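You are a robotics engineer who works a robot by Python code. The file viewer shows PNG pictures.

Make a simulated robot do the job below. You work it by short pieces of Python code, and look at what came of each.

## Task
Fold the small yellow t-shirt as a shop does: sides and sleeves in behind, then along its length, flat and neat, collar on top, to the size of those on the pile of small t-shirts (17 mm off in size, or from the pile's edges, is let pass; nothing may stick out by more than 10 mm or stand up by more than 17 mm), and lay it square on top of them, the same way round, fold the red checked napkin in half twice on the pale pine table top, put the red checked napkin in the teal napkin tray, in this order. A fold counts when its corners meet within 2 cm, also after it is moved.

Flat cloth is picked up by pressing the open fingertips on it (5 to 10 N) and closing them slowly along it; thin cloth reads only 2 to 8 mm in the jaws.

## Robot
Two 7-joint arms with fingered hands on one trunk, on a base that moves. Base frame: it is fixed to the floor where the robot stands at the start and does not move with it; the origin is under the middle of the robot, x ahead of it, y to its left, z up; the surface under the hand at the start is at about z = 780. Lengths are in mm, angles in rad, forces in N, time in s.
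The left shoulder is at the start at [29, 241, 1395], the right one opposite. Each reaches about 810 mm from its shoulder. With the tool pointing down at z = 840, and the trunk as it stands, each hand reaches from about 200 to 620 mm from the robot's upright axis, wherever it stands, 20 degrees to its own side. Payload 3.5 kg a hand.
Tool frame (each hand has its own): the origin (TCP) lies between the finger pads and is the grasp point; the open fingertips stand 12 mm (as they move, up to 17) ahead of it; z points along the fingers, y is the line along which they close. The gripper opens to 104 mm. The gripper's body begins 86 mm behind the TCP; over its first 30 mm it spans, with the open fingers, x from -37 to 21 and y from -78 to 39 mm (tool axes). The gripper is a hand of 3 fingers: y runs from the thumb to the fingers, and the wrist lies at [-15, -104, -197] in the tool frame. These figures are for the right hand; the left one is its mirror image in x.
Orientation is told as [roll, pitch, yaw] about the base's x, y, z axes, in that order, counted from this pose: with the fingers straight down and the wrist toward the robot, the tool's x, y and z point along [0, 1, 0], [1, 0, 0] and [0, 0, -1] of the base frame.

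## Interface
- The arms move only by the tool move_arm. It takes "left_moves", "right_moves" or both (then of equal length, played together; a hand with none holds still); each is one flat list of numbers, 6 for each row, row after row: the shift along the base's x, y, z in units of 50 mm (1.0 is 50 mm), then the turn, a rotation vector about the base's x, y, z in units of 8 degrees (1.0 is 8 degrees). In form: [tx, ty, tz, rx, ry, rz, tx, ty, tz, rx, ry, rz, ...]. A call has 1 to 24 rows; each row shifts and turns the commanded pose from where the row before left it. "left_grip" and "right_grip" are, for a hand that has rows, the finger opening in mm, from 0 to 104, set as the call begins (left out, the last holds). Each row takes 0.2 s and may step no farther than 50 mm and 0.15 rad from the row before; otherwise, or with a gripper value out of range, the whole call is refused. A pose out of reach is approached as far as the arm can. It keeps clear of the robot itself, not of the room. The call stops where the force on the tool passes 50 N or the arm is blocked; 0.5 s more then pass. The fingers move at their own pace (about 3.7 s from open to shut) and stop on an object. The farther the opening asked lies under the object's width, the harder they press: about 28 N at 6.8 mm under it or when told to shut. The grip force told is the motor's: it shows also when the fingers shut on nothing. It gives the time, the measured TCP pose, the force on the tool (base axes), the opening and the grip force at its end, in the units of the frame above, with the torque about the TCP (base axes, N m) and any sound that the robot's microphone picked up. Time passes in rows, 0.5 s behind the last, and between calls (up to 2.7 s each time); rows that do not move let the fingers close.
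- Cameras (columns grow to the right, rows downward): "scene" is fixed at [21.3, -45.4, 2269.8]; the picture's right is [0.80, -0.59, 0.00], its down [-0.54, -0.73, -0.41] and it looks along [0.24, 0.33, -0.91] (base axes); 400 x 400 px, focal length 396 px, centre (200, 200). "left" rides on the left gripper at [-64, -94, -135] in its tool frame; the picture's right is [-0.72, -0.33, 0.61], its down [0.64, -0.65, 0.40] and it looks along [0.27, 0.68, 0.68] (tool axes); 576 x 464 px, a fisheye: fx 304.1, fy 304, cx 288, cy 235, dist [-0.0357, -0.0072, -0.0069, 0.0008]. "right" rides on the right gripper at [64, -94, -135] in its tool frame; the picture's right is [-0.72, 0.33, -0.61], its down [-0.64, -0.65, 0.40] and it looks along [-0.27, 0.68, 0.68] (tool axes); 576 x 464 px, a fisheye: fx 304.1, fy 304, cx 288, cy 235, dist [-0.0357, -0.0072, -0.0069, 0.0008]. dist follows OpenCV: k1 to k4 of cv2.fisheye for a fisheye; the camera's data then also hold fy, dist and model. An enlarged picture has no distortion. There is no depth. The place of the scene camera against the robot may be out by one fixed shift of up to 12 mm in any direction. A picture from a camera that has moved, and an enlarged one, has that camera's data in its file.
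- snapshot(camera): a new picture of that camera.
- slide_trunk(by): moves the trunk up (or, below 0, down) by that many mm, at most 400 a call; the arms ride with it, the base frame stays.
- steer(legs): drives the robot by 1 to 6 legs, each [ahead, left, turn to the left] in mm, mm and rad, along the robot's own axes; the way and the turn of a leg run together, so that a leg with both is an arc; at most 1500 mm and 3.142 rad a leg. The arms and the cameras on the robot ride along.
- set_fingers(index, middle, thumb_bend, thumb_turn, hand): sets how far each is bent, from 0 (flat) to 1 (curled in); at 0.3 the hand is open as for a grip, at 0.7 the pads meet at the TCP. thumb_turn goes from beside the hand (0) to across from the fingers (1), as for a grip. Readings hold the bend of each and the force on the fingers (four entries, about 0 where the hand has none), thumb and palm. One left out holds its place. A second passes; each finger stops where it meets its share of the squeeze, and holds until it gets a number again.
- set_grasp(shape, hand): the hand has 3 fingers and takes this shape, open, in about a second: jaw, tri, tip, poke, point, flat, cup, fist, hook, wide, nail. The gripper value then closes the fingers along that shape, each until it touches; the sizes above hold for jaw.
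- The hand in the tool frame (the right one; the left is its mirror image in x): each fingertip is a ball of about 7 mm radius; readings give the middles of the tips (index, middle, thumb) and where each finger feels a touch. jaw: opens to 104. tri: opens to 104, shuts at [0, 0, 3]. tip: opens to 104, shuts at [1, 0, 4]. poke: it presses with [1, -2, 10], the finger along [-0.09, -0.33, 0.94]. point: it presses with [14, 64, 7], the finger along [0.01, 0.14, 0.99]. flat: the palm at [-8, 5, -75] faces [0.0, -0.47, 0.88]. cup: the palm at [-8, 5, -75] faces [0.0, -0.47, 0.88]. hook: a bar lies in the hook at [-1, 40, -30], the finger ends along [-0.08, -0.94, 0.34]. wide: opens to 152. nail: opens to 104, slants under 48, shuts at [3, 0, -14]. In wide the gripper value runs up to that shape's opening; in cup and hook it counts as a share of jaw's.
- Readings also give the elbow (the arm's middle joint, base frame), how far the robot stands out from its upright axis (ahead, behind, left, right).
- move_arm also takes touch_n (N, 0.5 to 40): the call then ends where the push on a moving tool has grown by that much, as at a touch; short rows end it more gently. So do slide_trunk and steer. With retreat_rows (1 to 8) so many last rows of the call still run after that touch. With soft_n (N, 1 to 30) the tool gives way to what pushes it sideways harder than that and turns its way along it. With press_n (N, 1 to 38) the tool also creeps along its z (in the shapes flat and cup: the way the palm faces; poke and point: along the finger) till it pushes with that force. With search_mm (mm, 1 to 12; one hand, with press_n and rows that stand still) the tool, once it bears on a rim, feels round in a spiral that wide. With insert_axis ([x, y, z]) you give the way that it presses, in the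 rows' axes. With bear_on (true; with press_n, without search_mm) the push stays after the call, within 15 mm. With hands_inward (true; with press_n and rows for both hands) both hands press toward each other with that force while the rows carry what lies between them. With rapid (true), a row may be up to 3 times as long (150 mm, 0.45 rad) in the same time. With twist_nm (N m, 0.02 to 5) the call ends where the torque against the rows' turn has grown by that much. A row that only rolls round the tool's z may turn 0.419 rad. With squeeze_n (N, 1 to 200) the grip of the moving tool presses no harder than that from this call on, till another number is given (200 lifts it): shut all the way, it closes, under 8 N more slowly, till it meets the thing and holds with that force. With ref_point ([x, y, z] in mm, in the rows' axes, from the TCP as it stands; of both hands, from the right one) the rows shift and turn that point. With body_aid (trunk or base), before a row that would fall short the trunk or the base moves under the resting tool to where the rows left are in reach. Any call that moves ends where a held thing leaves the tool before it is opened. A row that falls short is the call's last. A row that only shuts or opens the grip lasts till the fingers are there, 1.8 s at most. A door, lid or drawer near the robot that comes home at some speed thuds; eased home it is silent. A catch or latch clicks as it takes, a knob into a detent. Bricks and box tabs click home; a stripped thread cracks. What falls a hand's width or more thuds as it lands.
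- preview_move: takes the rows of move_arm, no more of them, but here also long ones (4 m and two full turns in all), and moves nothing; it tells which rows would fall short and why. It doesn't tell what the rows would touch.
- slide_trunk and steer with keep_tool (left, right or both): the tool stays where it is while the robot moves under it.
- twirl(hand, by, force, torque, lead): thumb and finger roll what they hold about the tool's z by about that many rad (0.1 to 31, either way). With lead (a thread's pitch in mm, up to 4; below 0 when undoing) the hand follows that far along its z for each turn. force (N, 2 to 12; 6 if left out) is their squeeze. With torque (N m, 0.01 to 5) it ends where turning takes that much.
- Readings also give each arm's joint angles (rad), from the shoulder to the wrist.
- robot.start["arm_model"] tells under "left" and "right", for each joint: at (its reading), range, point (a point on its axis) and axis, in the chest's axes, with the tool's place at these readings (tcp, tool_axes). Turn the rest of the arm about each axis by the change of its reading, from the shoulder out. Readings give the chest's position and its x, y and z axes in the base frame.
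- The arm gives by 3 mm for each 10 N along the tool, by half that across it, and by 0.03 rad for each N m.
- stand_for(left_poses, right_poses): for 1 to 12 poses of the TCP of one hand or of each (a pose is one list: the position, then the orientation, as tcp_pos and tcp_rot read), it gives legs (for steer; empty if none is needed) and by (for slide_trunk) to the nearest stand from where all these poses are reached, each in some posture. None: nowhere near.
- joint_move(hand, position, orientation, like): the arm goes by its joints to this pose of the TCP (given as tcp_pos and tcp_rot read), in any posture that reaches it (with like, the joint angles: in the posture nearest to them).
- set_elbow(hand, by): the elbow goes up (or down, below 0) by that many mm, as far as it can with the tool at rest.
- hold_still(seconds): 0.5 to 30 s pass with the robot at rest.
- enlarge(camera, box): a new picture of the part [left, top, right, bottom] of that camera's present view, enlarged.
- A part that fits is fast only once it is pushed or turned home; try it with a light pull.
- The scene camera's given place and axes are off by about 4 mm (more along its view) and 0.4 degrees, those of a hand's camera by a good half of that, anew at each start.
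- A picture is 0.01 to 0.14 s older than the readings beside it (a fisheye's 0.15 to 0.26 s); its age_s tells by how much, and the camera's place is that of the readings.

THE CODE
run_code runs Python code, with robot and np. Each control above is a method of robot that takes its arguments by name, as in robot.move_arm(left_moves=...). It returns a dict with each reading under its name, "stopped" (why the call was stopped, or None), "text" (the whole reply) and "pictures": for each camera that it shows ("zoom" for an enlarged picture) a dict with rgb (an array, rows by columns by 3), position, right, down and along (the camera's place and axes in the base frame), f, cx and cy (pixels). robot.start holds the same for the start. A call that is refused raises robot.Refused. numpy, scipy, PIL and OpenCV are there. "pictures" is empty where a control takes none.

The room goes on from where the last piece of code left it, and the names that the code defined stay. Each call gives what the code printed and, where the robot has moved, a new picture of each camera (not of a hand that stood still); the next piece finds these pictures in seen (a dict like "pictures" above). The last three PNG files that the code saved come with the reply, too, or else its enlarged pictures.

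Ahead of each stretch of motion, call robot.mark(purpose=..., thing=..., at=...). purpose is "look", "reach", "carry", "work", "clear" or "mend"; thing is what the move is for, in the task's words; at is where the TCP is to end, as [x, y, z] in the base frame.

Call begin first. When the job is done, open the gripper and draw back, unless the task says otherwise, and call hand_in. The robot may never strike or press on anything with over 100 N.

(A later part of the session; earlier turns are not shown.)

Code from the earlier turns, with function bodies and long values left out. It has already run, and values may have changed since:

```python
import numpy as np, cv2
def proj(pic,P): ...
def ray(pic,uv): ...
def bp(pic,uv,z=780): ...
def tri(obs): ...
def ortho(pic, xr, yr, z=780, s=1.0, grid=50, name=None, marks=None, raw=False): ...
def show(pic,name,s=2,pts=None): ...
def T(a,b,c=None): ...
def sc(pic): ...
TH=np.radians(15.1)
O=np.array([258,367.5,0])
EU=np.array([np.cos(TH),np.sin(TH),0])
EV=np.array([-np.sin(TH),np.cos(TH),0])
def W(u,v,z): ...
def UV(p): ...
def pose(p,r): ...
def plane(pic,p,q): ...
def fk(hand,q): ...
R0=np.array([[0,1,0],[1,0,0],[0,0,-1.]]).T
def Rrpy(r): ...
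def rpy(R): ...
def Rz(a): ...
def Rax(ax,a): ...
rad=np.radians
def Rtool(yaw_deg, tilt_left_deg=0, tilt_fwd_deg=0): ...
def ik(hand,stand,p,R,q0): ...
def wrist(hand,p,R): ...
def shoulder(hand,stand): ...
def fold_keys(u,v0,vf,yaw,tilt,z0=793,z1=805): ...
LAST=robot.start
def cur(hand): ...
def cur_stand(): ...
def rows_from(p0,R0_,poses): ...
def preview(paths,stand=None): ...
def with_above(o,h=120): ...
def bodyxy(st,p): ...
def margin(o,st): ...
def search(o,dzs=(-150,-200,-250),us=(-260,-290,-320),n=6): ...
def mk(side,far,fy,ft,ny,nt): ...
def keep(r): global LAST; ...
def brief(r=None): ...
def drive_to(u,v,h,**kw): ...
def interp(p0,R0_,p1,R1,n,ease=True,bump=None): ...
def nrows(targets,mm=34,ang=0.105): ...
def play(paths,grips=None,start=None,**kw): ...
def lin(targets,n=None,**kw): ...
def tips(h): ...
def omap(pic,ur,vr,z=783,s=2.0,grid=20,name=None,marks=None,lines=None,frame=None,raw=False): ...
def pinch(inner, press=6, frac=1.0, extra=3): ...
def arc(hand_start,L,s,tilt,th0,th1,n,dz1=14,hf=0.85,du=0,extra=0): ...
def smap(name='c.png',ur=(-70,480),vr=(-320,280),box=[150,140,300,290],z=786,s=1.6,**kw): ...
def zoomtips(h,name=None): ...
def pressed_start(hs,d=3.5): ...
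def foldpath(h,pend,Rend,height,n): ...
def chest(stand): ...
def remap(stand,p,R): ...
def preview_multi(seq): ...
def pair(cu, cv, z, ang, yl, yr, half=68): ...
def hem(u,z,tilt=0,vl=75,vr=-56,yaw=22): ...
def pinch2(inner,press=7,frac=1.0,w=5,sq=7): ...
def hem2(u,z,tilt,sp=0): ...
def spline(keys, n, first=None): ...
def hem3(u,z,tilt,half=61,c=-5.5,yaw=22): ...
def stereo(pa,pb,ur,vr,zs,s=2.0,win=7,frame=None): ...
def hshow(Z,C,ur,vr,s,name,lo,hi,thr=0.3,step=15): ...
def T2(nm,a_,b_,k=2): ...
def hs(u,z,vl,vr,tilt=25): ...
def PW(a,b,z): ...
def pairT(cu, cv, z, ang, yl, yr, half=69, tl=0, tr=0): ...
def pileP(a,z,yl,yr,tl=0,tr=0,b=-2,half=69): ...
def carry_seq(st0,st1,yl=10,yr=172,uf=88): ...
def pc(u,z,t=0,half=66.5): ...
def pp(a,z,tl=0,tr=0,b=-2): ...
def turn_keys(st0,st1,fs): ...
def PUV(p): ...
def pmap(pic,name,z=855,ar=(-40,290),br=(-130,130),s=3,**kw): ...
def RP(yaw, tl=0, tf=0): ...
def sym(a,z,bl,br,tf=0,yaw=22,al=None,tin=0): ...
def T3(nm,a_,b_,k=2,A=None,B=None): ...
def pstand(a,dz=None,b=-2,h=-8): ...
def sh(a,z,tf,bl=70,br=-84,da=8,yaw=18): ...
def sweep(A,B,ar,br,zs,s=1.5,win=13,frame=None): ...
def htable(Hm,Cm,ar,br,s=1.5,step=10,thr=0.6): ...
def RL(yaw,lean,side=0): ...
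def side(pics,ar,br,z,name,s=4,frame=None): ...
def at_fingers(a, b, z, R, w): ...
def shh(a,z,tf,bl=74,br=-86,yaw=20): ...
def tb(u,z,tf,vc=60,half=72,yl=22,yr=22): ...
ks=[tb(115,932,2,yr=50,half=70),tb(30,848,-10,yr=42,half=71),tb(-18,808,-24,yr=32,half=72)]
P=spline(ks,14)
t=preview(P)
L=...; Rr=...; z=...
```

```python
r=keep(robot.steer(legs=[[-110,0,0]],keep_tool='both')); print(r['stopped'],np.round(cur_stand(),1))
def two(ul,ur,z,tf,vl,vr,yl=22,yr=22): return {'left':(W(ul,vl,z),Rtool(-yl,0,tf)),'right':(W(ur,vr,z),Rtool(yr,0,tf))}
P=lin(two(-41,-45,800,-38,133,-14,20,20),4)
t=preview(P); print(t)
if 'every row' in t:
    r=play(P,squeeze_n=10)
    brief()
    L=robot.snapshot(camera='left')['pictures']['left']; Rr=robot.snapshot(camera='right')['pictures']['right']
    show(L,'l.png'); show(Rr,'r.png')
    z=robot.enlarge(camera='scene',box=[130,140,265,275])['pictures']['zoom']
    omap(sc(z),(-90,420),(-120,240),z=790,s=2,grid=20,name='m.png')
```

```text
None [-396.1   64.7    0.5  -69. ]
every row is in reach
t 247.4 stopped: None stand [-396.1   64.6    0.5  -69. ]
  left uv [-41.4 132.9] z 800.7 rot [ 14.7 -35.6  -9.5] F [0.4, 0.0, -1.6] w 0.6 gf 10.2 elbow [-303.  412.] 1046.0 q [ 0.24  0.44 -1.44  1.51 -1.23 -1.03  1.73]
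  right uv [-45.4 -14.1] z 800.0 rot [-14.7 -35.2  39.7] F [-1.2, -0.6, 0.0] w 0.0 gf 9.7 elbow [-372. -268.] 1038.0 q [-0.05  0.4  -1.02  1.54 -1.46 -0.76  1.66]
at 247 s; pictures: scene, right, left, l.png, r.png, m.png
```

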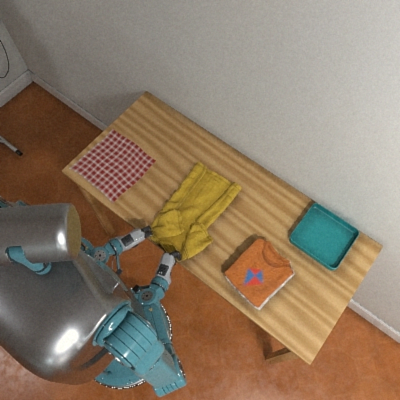

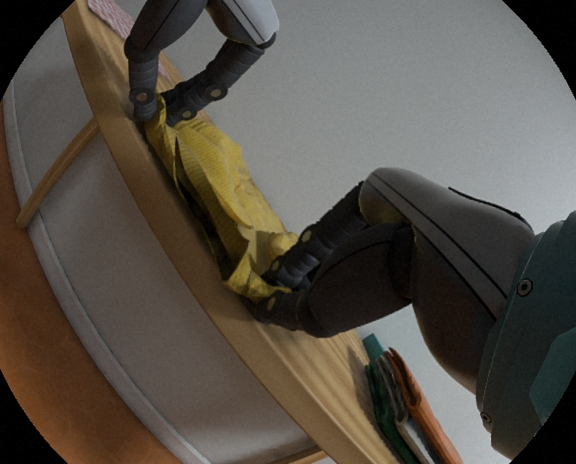

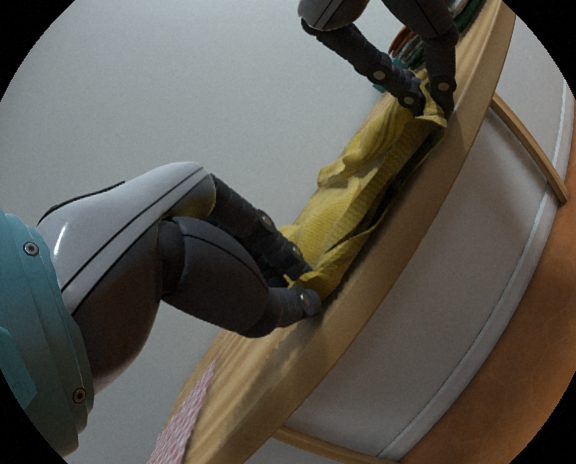

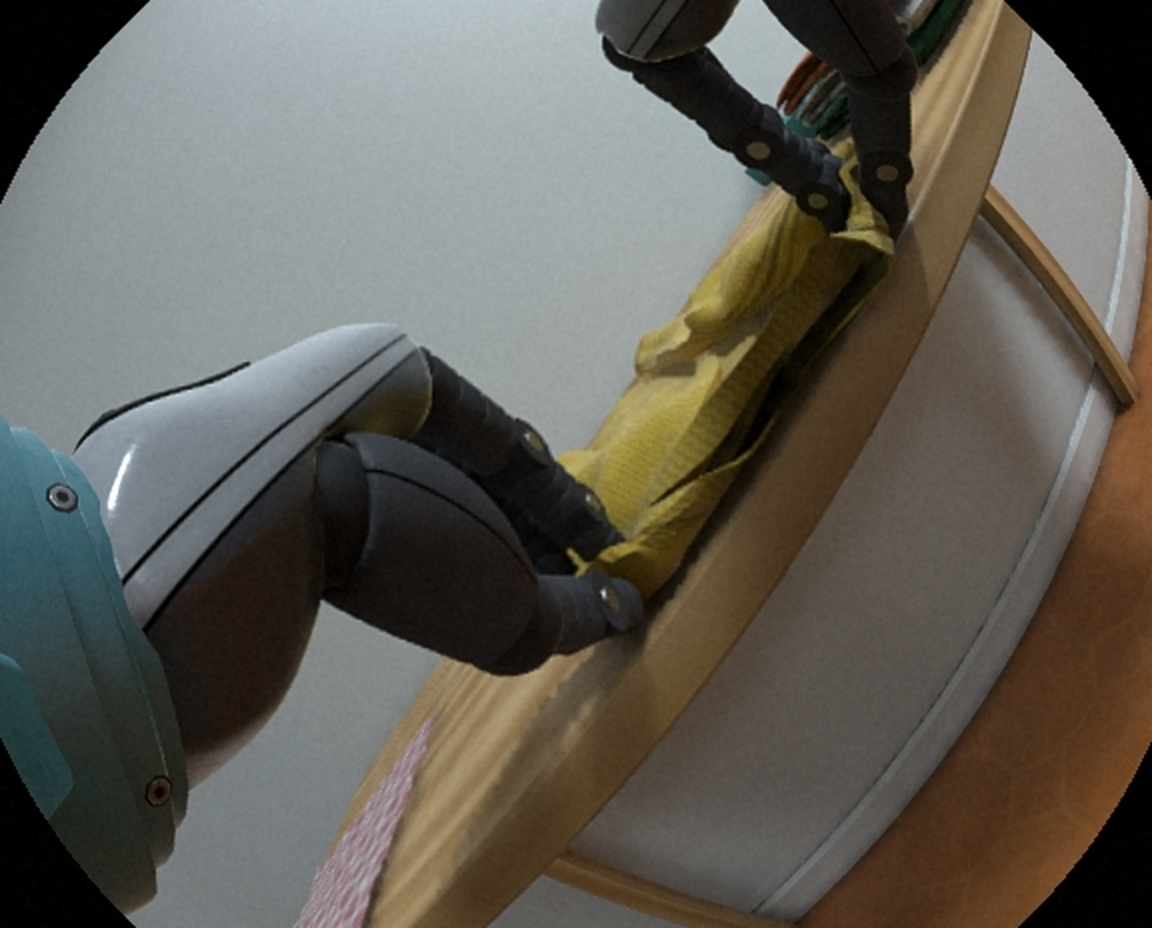

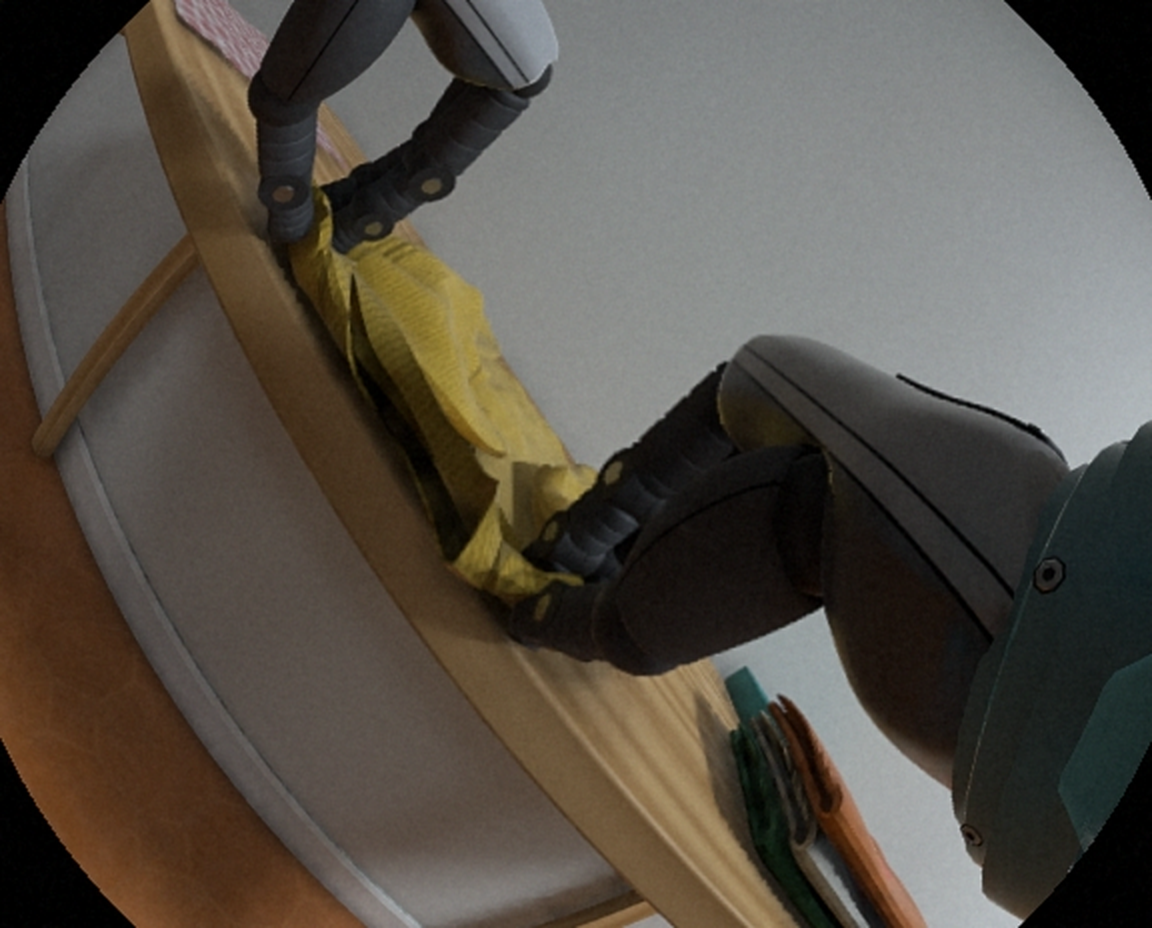

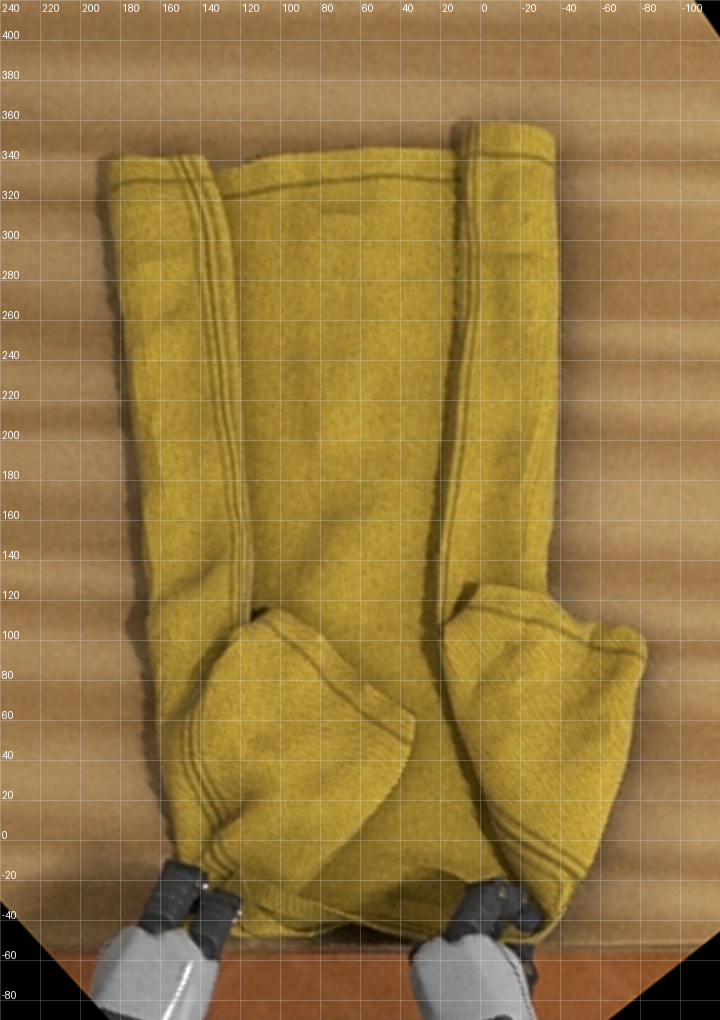

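```python
def RS(yaw,lean=0,side=0): return Rz(TH+rad(yaw))@Rax(np.array([0,1.,0]),rad(lean))@Rax(np.array([1.,0,0]),-rad(side))@R0
s0=cur_stand()
rel=[(s0,two(-85,-88,795,-28,133,-14,20,20)),(s0,two(-60,-70,870,-15,160,-20,30,30))]
LS=[{'left':(W(318,135,860),RS(-70,0)),'right':(W(45,35,860),RS(53,-20))},
    {'left':(W(318,135,795),RS(-72,0)),'right':(W(52,45,805),RS(53,-22))},
    {'left':(W(318,158,846),RS(-72,0)),'right':(W(22,110,932),RS(60,-10))},
    {'left':(W(318,113,800),RS(-72,25)),'right':(W(20,-6,808),RS(60,-30))},
    {'left':(W(318,85,798),RS(-72,20)),'right':(W(20,-35,808),RS(60,-25))}]
for st in [(-264,20,-25,-200),(-264,60,-25,-200),(-264,100,-25,-200),(-280,80,-35,-200),(-264,120,-35,-200),(-264,100,-25,-150),(-264,140,-30,-170)]:
    print(st,preview_multi(rel+[(st,k) for k in LS])[:500])
```

```text
(-264, 20, -25, -200) right hand would fall short: row 3, 5, 6 (row 3: the arm would meet the robot's body; short by 73.0 mm and 0.227 rad; another posture of the arm reaches the last pose; with body_aid the robot looks for a place from which the rows are in reach)
(-264, 60, -25, -200) right hand would fall short: row 5, 6 (row 5: the arm would meet the robot's body; short by 93.0 mm and 0.157 rad; another posture of the arm reaches the last pose; with body_aid the robot looks for a place from which the rows are in reach)
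(-264, 100, -25, -200) right hand would fall short: row 5, 6 (row 5: the arm would meet the robot's body; short by 67.0 mm and 0.122 rad; another posture of the arm reaches the last pose; with body_aid the robot looks for a place from which the rows are in reach)
(-280, 80, -35, -200) right hand would fall short: row 5, 6 (row 5: the arm would meet the robot's body; short by 62.0 mm and 0.105 rad; another posture of the arm reaches the last pose; with body_aid the robot looks for a place from which the rows are in reach)
(-264, 120, -35, -200) right hand would fall short: row 5, 6 (row 5: the arm would meet the robot's body; short by 52.0 mm and 0.087 rad; another posture of the arm reaches the last pose; with body_aid the robot looks for a place from which the rows are in reach)
(-264, 100, -25, -150) right hand would fall short: row 5 (row 5: the arm would meet the robot's body; short by 30.0 mm and 0.052 rad; another posture of the arm reaches the last pose; with body_aid the robot looks for a place from which the rows are in reach)
(-264, 140, -30, -170) right hand would fall short: row 5 (row 5: the arm would meet the robot's body; short by 12.0 mm and 0.017 rad; another posture of the arm reaches the last pose; with body_aid the robot looks for a place from which the rows are in reach)
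at 247 s; pictures: scene
```

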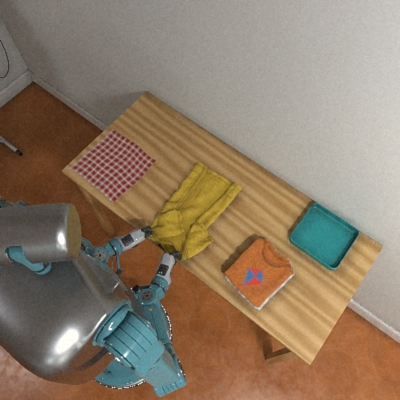

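```python
def short(t): 
    import re
    return ' | '.join(re.sub(r'; (another|with body|the last).*','',l) for l in t.split('\n'))
for st in [(-300,150,-30,-180),(-320,150,-30,-200),(-300,180,-35,-180),(-340,150,-30,-220),(-290,160,-25,-170)]:
    print(st,short(preview_multi(rel+[(st,k) for k in LS])))
RSd=[{'right':(W(330,0,860),RS(70,0)),'left':(W(80,-60,860),RS(-45,0))},
    {'right':(W(330,0,795),RS(72,0)),'left':(W(85,-66,794),RS(-45,0))},
    {'right':(W(330,-5,846),RS(72,0)),'left':(W(20,15,935),RS(-55,-10))},
    {'right':(W(328,40,800),RS(72,25)),'left':(W(12,128,812),RS(-60,-30))},
    {'right':(W(328,68,798),RS(72,20)),'left':(W(12,158,812),RS(-60,-25))}]
for st in [(-300,-20,30,-180),(-320,-20,30,-200),(-300,-60,35,-180),(-320,-60,30,-200),(-290,-40,25,-170)]:
    print(st,short(preview_multi(rel+[(st,k) for k in RSd])))
```

```text
(-300, 150, -30, -180) every row is in reach
(-320, 150, -30, -200) every row is in reach
(-300, 180, -35, -180) every row is in reach
(-340, 150, -30, -220) every row is in reach
(-290, 160, -25, -170) every row is in reach
(-300, -20, 30, -180) every row is in reach
(-320, -20, 30, -200) every row is in reach
(-300, -60, 35, -180) every row is in reach
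(-320, -60, 30, -200) every row is in reach
(-290, -40, 25, -170) every row is in reach
at 247 s; pictures: scene
```

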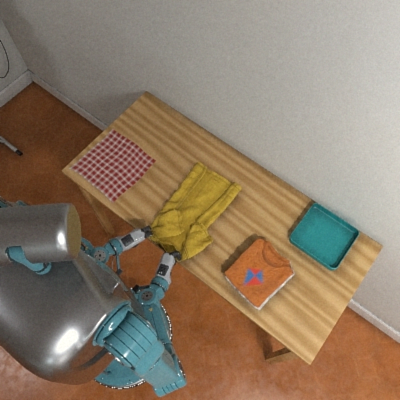

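```python
robot.mark(purpose='clear',thing='small yellow t-shirt',at=[float(x) for x in W(-88,60,797)])
stL=(-320,150,-30,-200)
hov={'left':(W(305,140,880),RS(-66,0)),'right':(W(40,25,890),RS(50,-14))}
hv={h:remap(stL,*hov[h]) for h in hov}
P1=spline([two(-47,-51,801,-37,133,-14,20,20),two(-62,-66,796,-33,133,-14,20,20),two(-88,-90,797,-28,133,-14,20,20)],7)
print(preview(P1))
r=play(P1,grips={'left':20,'right':20})
P2=spline([two(-85,-90,860,-22,150,-22,24,24),{'left':(W(60,270,960),RS(-30,-8)),'right':(0.5*(W(-85,-22,900)+hv['right'][0]),RS(48,-18))},hv],16)
t=preview(P2); print(t)
if 'every row' in t:
    robot.mark(purpose='mend',thing='small yellow t-shirt',at=[float(x) for x in W(318,135,795)])
    r=play(P2,grips={'left':22,'right':26})
    z0=robot.enlarge(camera='scene',box=[130,140,265,275])['pictures']['zoom']
    omap(sc(z0),(-110,400),(-120,240),z=790,s=2,grid=20,name='m.png')
    r=drive_to(*stL[:3]); print(r['stopped'])
    r=keep(robot.slide_trunk(by=stL[3]-cur_stand()[3])); print(r['stopped'])
    brief()
    L=robot.snapshot(camera='left')['pictures']['left']; Rr=robot.snapshot(camera='right')['pictures']['right']
    show(L,'l.png'); show(Rr,'r.png')
```

```text
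every row is in reach
every row is in reach
None
None
t 257.1 stopped: None stand [-315.7  153.6  -29.8 -199.7]
  left uv [299.4 145.5] z 920.0 rot [  2.5  -3.7 -50.6] F [0.0, 0.2, -0.3] w 23.6 gf 0.1 elbow [ 97. 484.] 1092.0 q [ 0.92  1.07 -0.82  1.76  1.26 -0.96 -0.11]
  right uv [34.2 29.4] z 916.6 rot [ -4.4 -14.5  66.4] F [-0.3, -1.1, -0.4] w 26.5 gf 0.1 elbow [-245. -282.] 1002.0 q [ 0.94  0.42 -1.16  2.1   0.89 -1.02 -0.01]
at 257 s; pictures: scene, right, left, m.png, l.png, r.png
```

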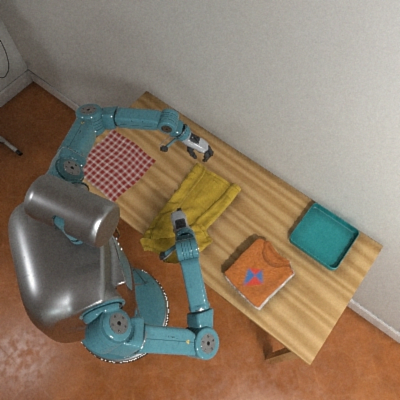

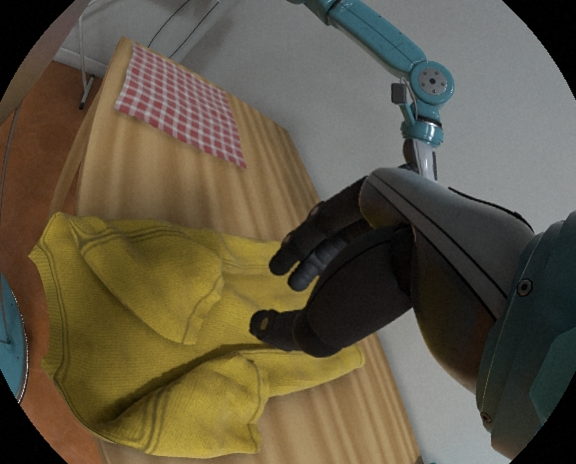

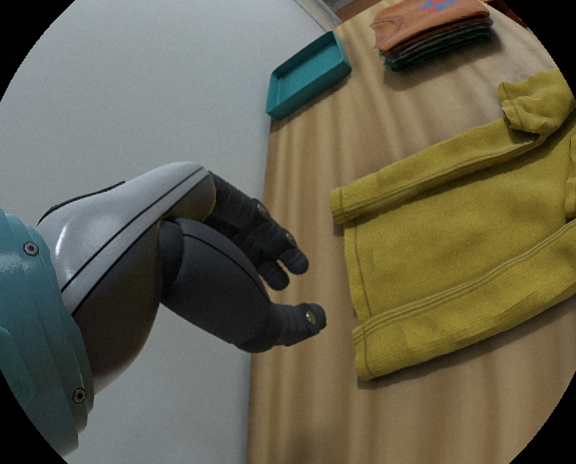

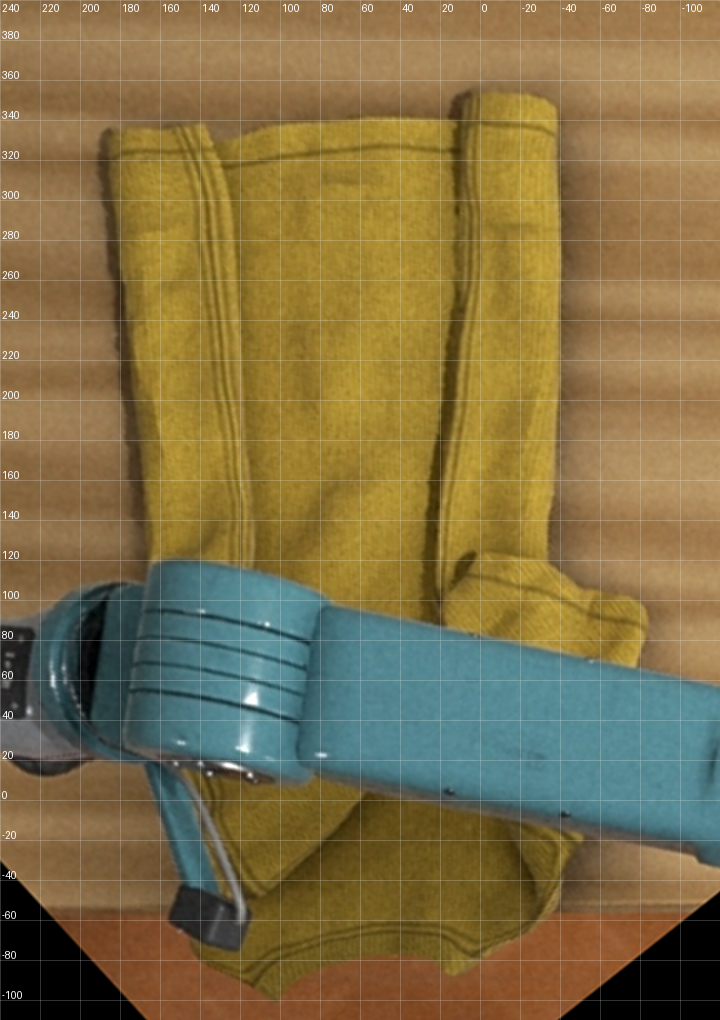

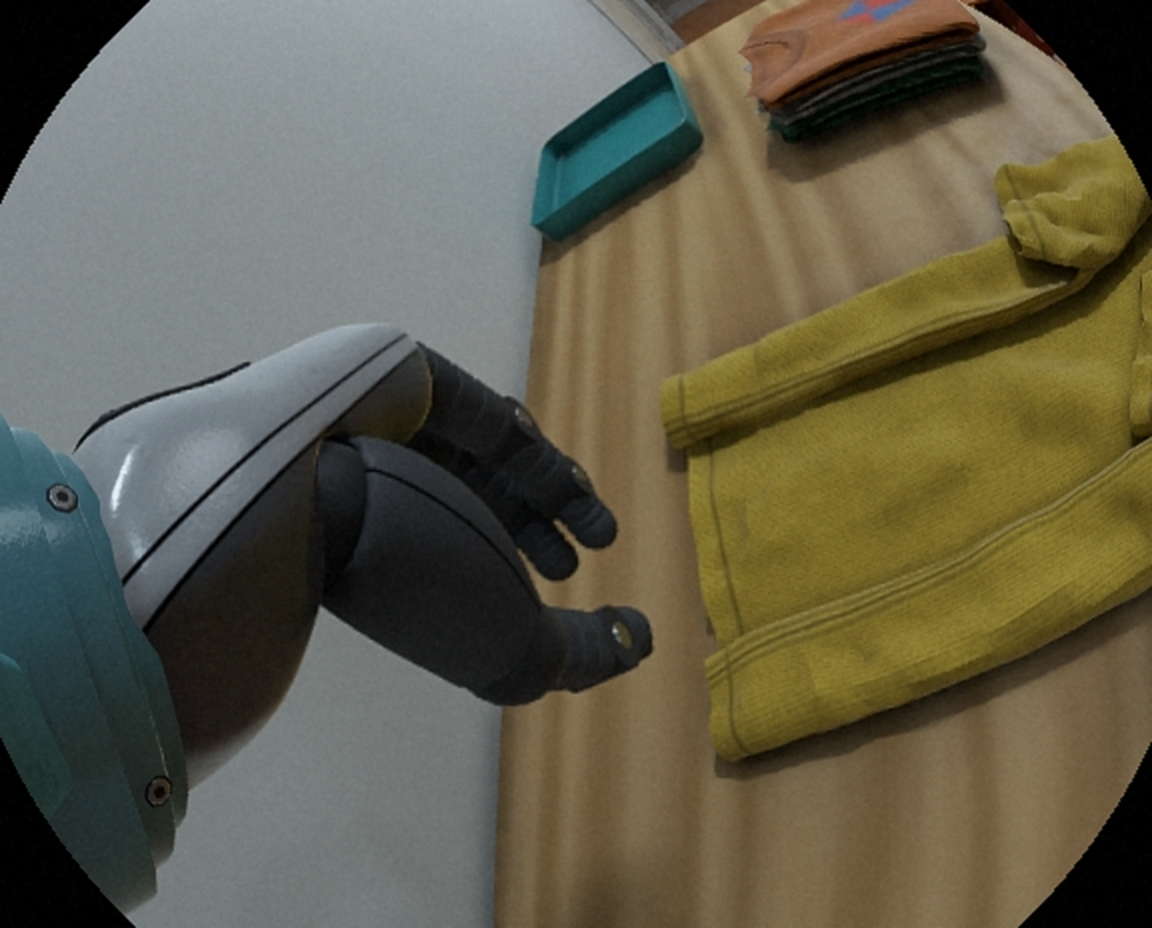

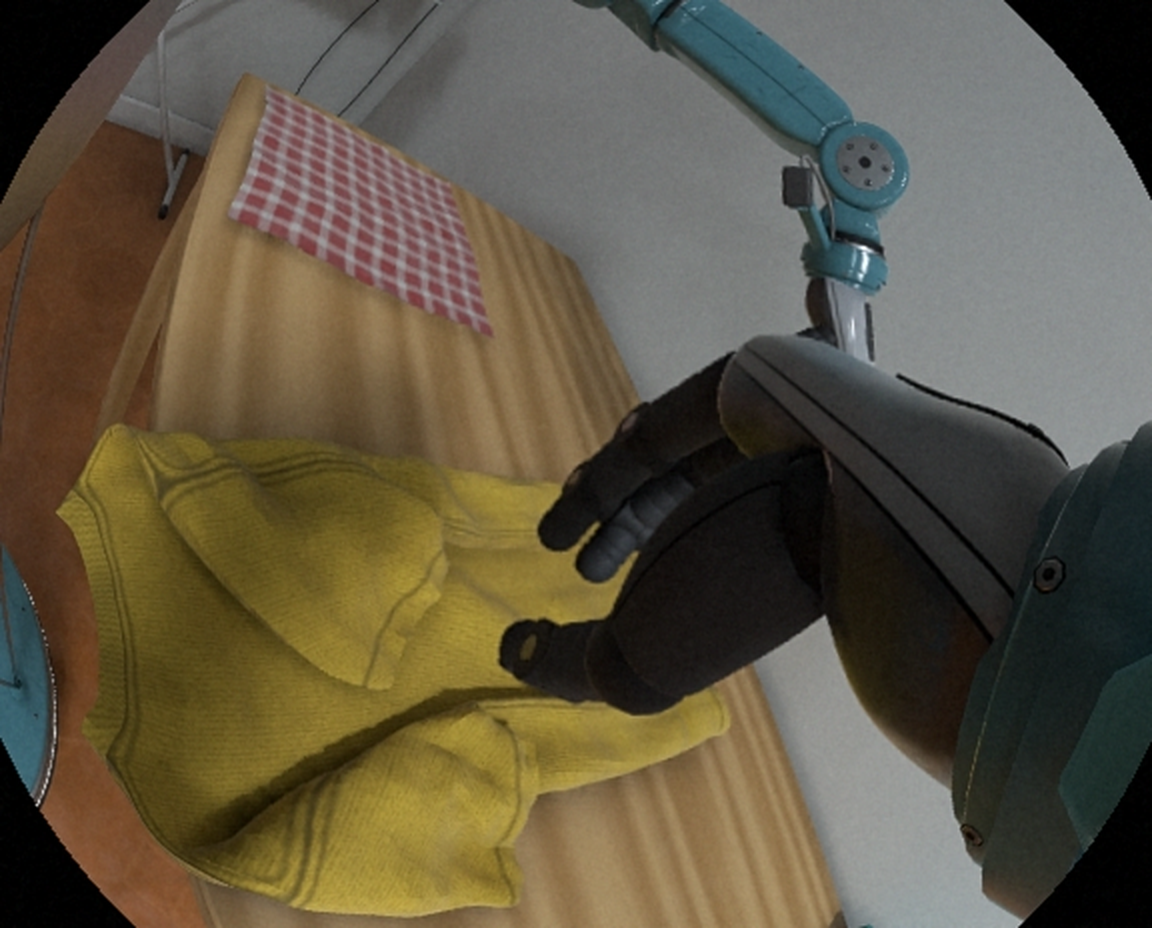

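```python
TF=(O,EU,EV)
zA=robot.enlarge(camera='right',box=[90,200,330,440])['pictures']['zoom']
zLA=robot.enlarge(camera='left',box=[290,170,520,400])['pictures']['zoom']
LA=L; RA=Rr
P=lin({'left':(W(308,136,835),RS(-74,0)),'right':(W(36,26,850),RS(53,-20))},4)
r=play(P); brief()
zB=robot.enlarge(camera='right',box=[100,200,340,440])['pictures']['zoom']
zLB=robot.enlarge(camera='left',box=[250,170,480,400])['pictures']['zoom']
ar,br=(-5,115),(5,135)
Hm,Cm=sweep(zA,zB,ar,br,np.arange(778,840,0.5),s=3,win=14,frame=TF); htable(Hm,Cm,ar,br,s=3,step=10,thr=0.45)
side([zA,zB],(-20,130),(0,170),800,'a.png',s=4,frame=TF)
ar,br=(275,350),(85,200)
Hm,Cm=sweep(zLA,zLB,ar,br,np.arange(775,815,0.5),s=3,win=14,frame=TF); htable(Hm,Cm,ar,br,s=3,step=6,thr=0.4)
side([zLA,zLB],(240,360),(70,200),788,'b.png',s=5,frame=TF)
```

```text
t 258.4 stopped: None stand [-315.7  153.6  -29.8 -199.8]
  left uv [307.6 135.9] z 833.6 rot [  0.2   0.1 -58.9] F [-0.6, -0.4, 0.7] w 23.6 gf 0.0 elbow [103. 444.] 1057.0 q [ 0.89  0.9  -0.87  1.46  1.38 -0.93 -0.48]
  right uv [36.  25.7] z 849.0 rot [  0.3 -19.9  67.7] F [-0.4, -1.2, 0.2] w 26.5 gf 0.2 elbow [-276. -282.] 983.0 q [ 0.83  0.48 -1.21  1.91  1.07 -0.73 -0.3 ]
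      130  120  110  100   90   80   70   60   50   40   30   20   10
 110  781  804  801  778    .  788  786  796    .  835    .  829  821
 100  778    .  811  801  787  787  783  809    .  839    .    .    .
  90  794  802    .  801  801  798  791  782  811    .    .    .    .
  80  805  804  815  802  799  794  820  788  808    .    .  828    .
  70  787  814  811  800  809  789  789  805  805    .  781  787  798
  60  836  813  810  778  797  794  825  790    .    .  783  782  793
  50  813  803  800    .  788  806  831  806  796  794  782  783  790
  40  810  787  811  782  788  786  795  792  821  803  782  782  783
  30  817    .  806  805  835  797  796  795  830  791  783  783  794
  20  796    .    .  805  802  790    .  794  791  782  782  783  794
  10  792  823  832  795  803  786  798  794  789  783    .  810  784
   0  811  822    .  804  801  797  794  790  782  782  783  784  784
      195  189  183  177  171  165  159  153  147  141  135  129  123  117  111  105   99   93   87
 345  777  781  779  776    .    .    .    .    .    .    .    .    .    .  780  782  781    .    .
 339  775  789  790    .    .  793  792    .    .    .  790    .    .  788  784  787  786    .    .
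 333  783  796  793    .  797  796  794    .    .    .    .    .  798  791  783  785  783    .    .
 327  793  799  794  798  798  797  795  793    .  776    .    .  801  796  782  783  783  778  785
 321  800  793  794  801  800  799  798  795  781    .    .    .  787  782  786  783  784  782  786
 315  783  798  798  805  803  802  800  796  781    .    .  790  796  796  781  782  783  783  784
 309  790  800  799  799  803  803  801  798  795  793  793  791  798  808  781  782  783  783  784
 303  798  801  801  805  804  803  801  799  797  795  794  791  787  781  780  781  781  783  785
 297  805  803  798  804  804  804  801  798  796  796  794  791  787  782  780  780  781  781  783
 291  800  786  796  802  804  802  799  798  796  796  794  791  786  781  780  780  780  781  782
 285  796  790  795  800  803  803  800  798  797  796  794  791  786  782  780  780  779  781  782
 279  803  789  795  790  806  804  798  798  796  796  794  792  787  783  780  779  779  781  782
at 258 s; pictures: scene, right, left, a.png, b.png
```

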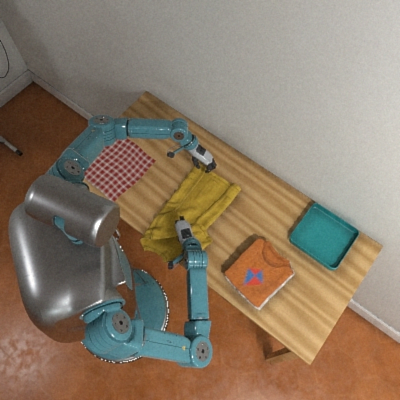

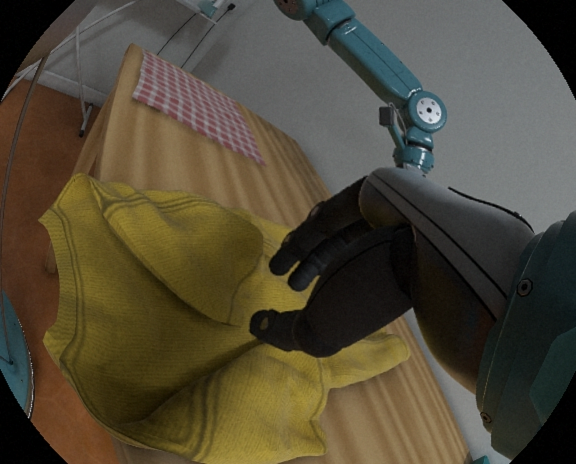

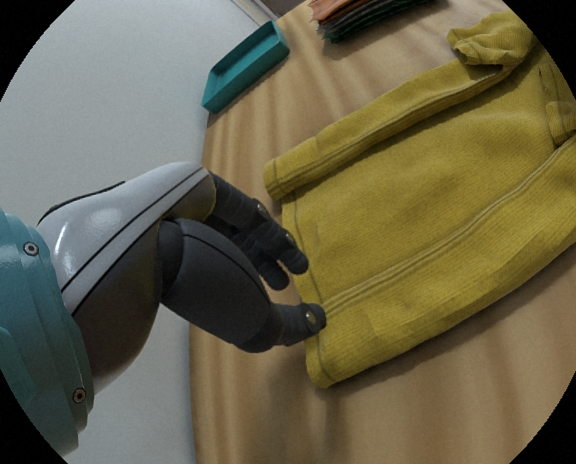

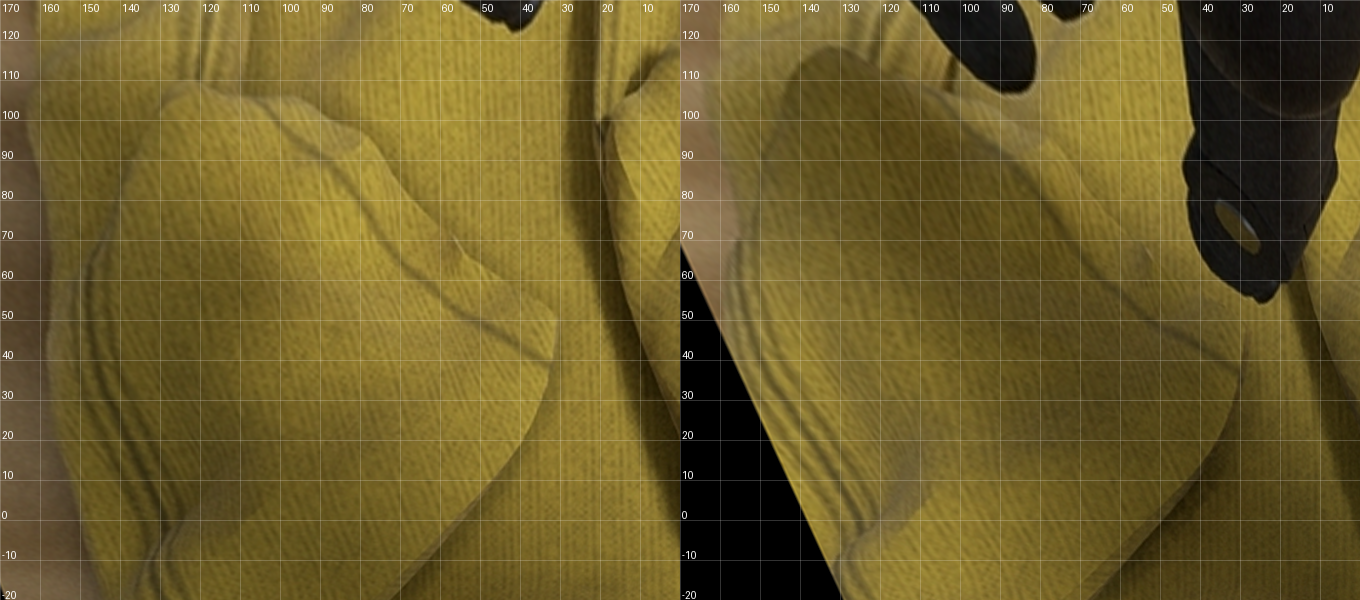

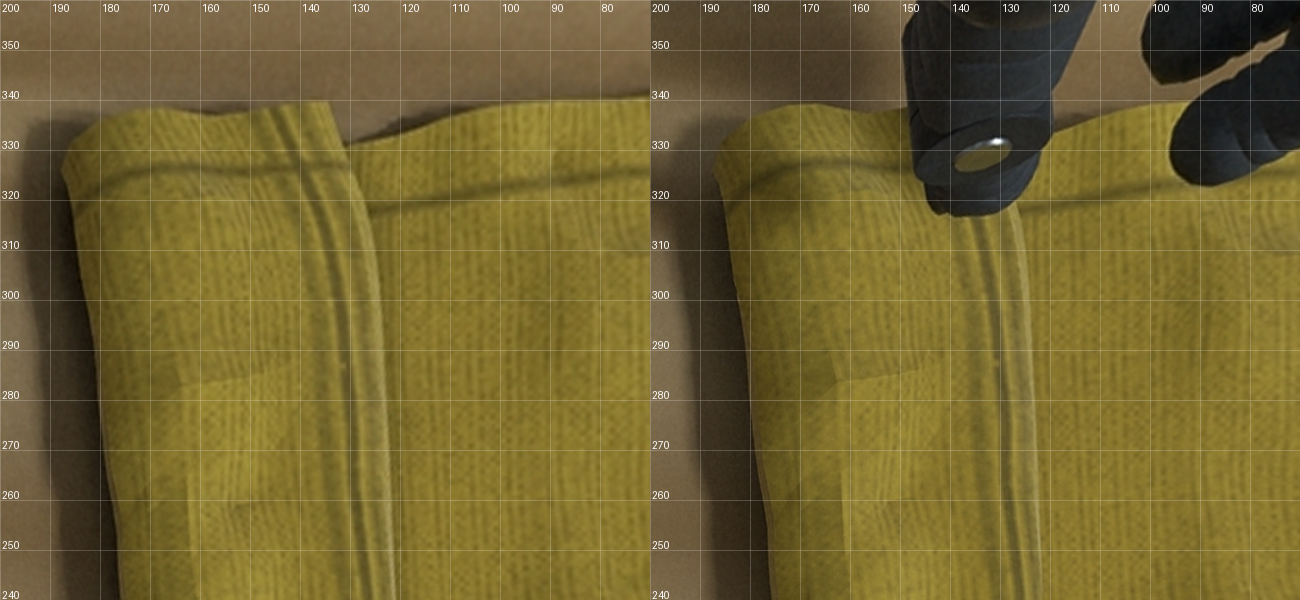

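```python
tg={'left':(W(305,132,799),RS(-80,-3)),'right':(W(35,46,799),RS(63,0))}
P=spline([{'left':(W(306,132,818),RS(-79,-3)),'right':(W(35,44,824),RS(61,-4))},tg],6)
t=preview(P); print(t)
if 'every row' in t:
    r=play(P)
    r=keep(robot.move_arm(left_moves=[0]*24,right_moves=[0]*24,press_n=3.5))
    brief()
    for h in ('left','right'): print(LAST[h+'_finger forces'],[(UV(t).round(0),round(t[2],1)) for t in tips(h)])
    zoomtips('left','a.png'); zoomtips('right','b.png')
```

```text
every row is in reach
t 261.3 stopped: None stand [-315.7  153.6  -29.8 -199.7]
  left uv [305.4 131.7] z 795.9 rot [ -0.1  -2.8 -64.8] F [-0.9, 0.5, 4.8] w 22.2 gf 0.1 elbow [ 97. 431.] 1038.0 q [ 0.83  0.83 -0.84  1.32  1.51 -0.88 -0.76]
  right uv [35.1 46. ] z 795.2 rot [-0.2 -0.2 78.3] F [0.7, -0.2, 2.3] w 26.6 gf 0.1 elbow [-207. -241.] 996.0 q [ 0.97  0.24 -1.37  1.66  1.07 -1.   -0.35]
[0.1, 0.0, 0.0, 0.0, 0.0, 0.0] [(array([303., 113.]), np.float64(792.8)), (array([320., 116.]), np.float64(791.6)), (array([301., 150.]), np.float64(792.7))]
[0.0, 0.0, 0.0, 0.1, 0.0, 0.0] [(array([39., 67.]), np.float64(791.2)), (array([53., 59.]), np.float64(791.5)), (array([26., 27.]), np.float64(791.7))]
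at 261 s; pictures: scene, right, left, a.png, b.png
```

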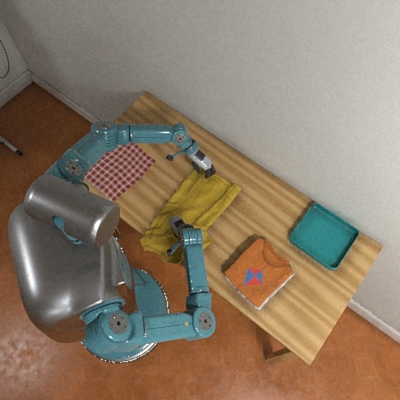

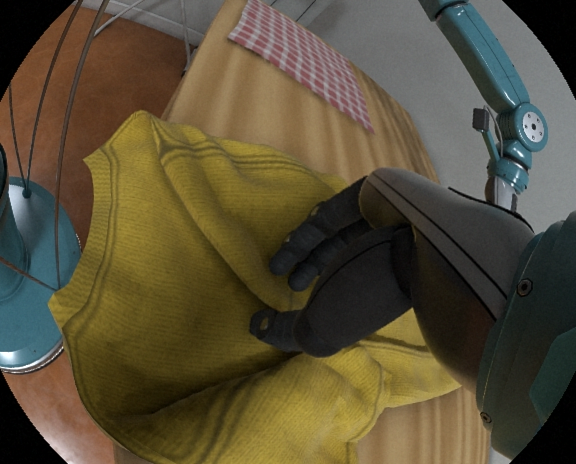

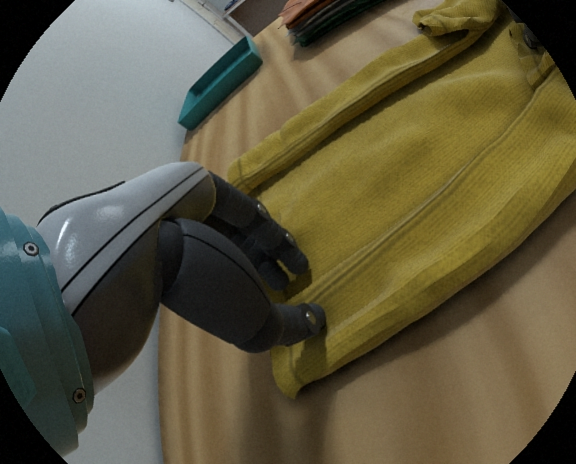

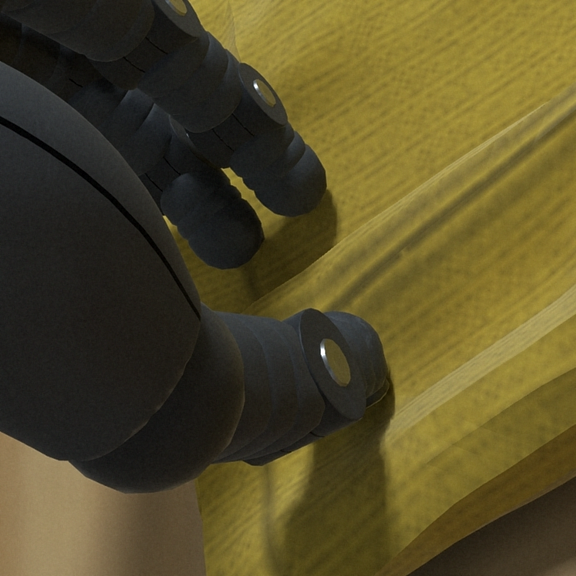

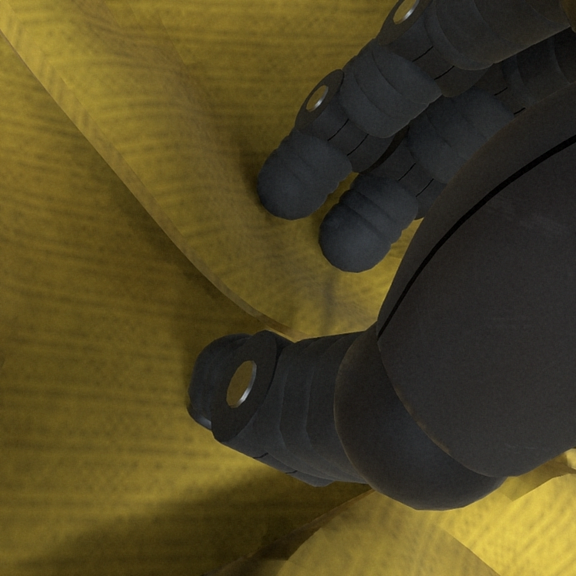

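```python
r=pinch2({'left':-1,'right':+1},press=3.5,sq=8)
brief()
for h in ('left','right'): print([(UV(t).round(0),round(t[2],1)) for t in tips(h)])
show(robot.enlarge(camera='left',box=[220,190,420,390])['pictures']['zoom'],'a.png',s=1.0 and 2)
show(robot.enlarge(camera='right',box=[150,200,350,400])['pictures']['zoom'],'b.png',s=2)
```

```text
t 263.3 stopped: None stand [-315.7  153.6  -29.8 -199.8]
  left uv [303.5 140.4] z 793.9 rot [ -0.2  -2.9 -64.8] F [-0.7, -0.5, 1.6] w 8.0 gf 8.1 elbow [ 94. 438.] 1038.0 q [ 0.81  0.86 -0.83  1.33  1.52 -0.88 -0.78]
  right uv [40.1 55.5] z 793.7 rot [-0.1 -0.1 78.3] F [0.4, -0.9, 1.6] w 11.5 gf 8.2 elbow [-201. -233.] 995.0 q [ 0.97  0.21 -1.38  1.63  1.06 -1.   -0.34]
[(array([300., 130.]), np.float64(791.1)), (array([315., 133.]), np.float64(791.8)), (array([303., 144.]), np.float64(792.7))]
[(array([39., 66.]), np.float64(791.6)), (array([55., 58.]), np.float64(792.2)), (array([37., 51.]), np.float64(793.0))]
at 263 s; pictures: scene, right, left, a.png, b.png
```

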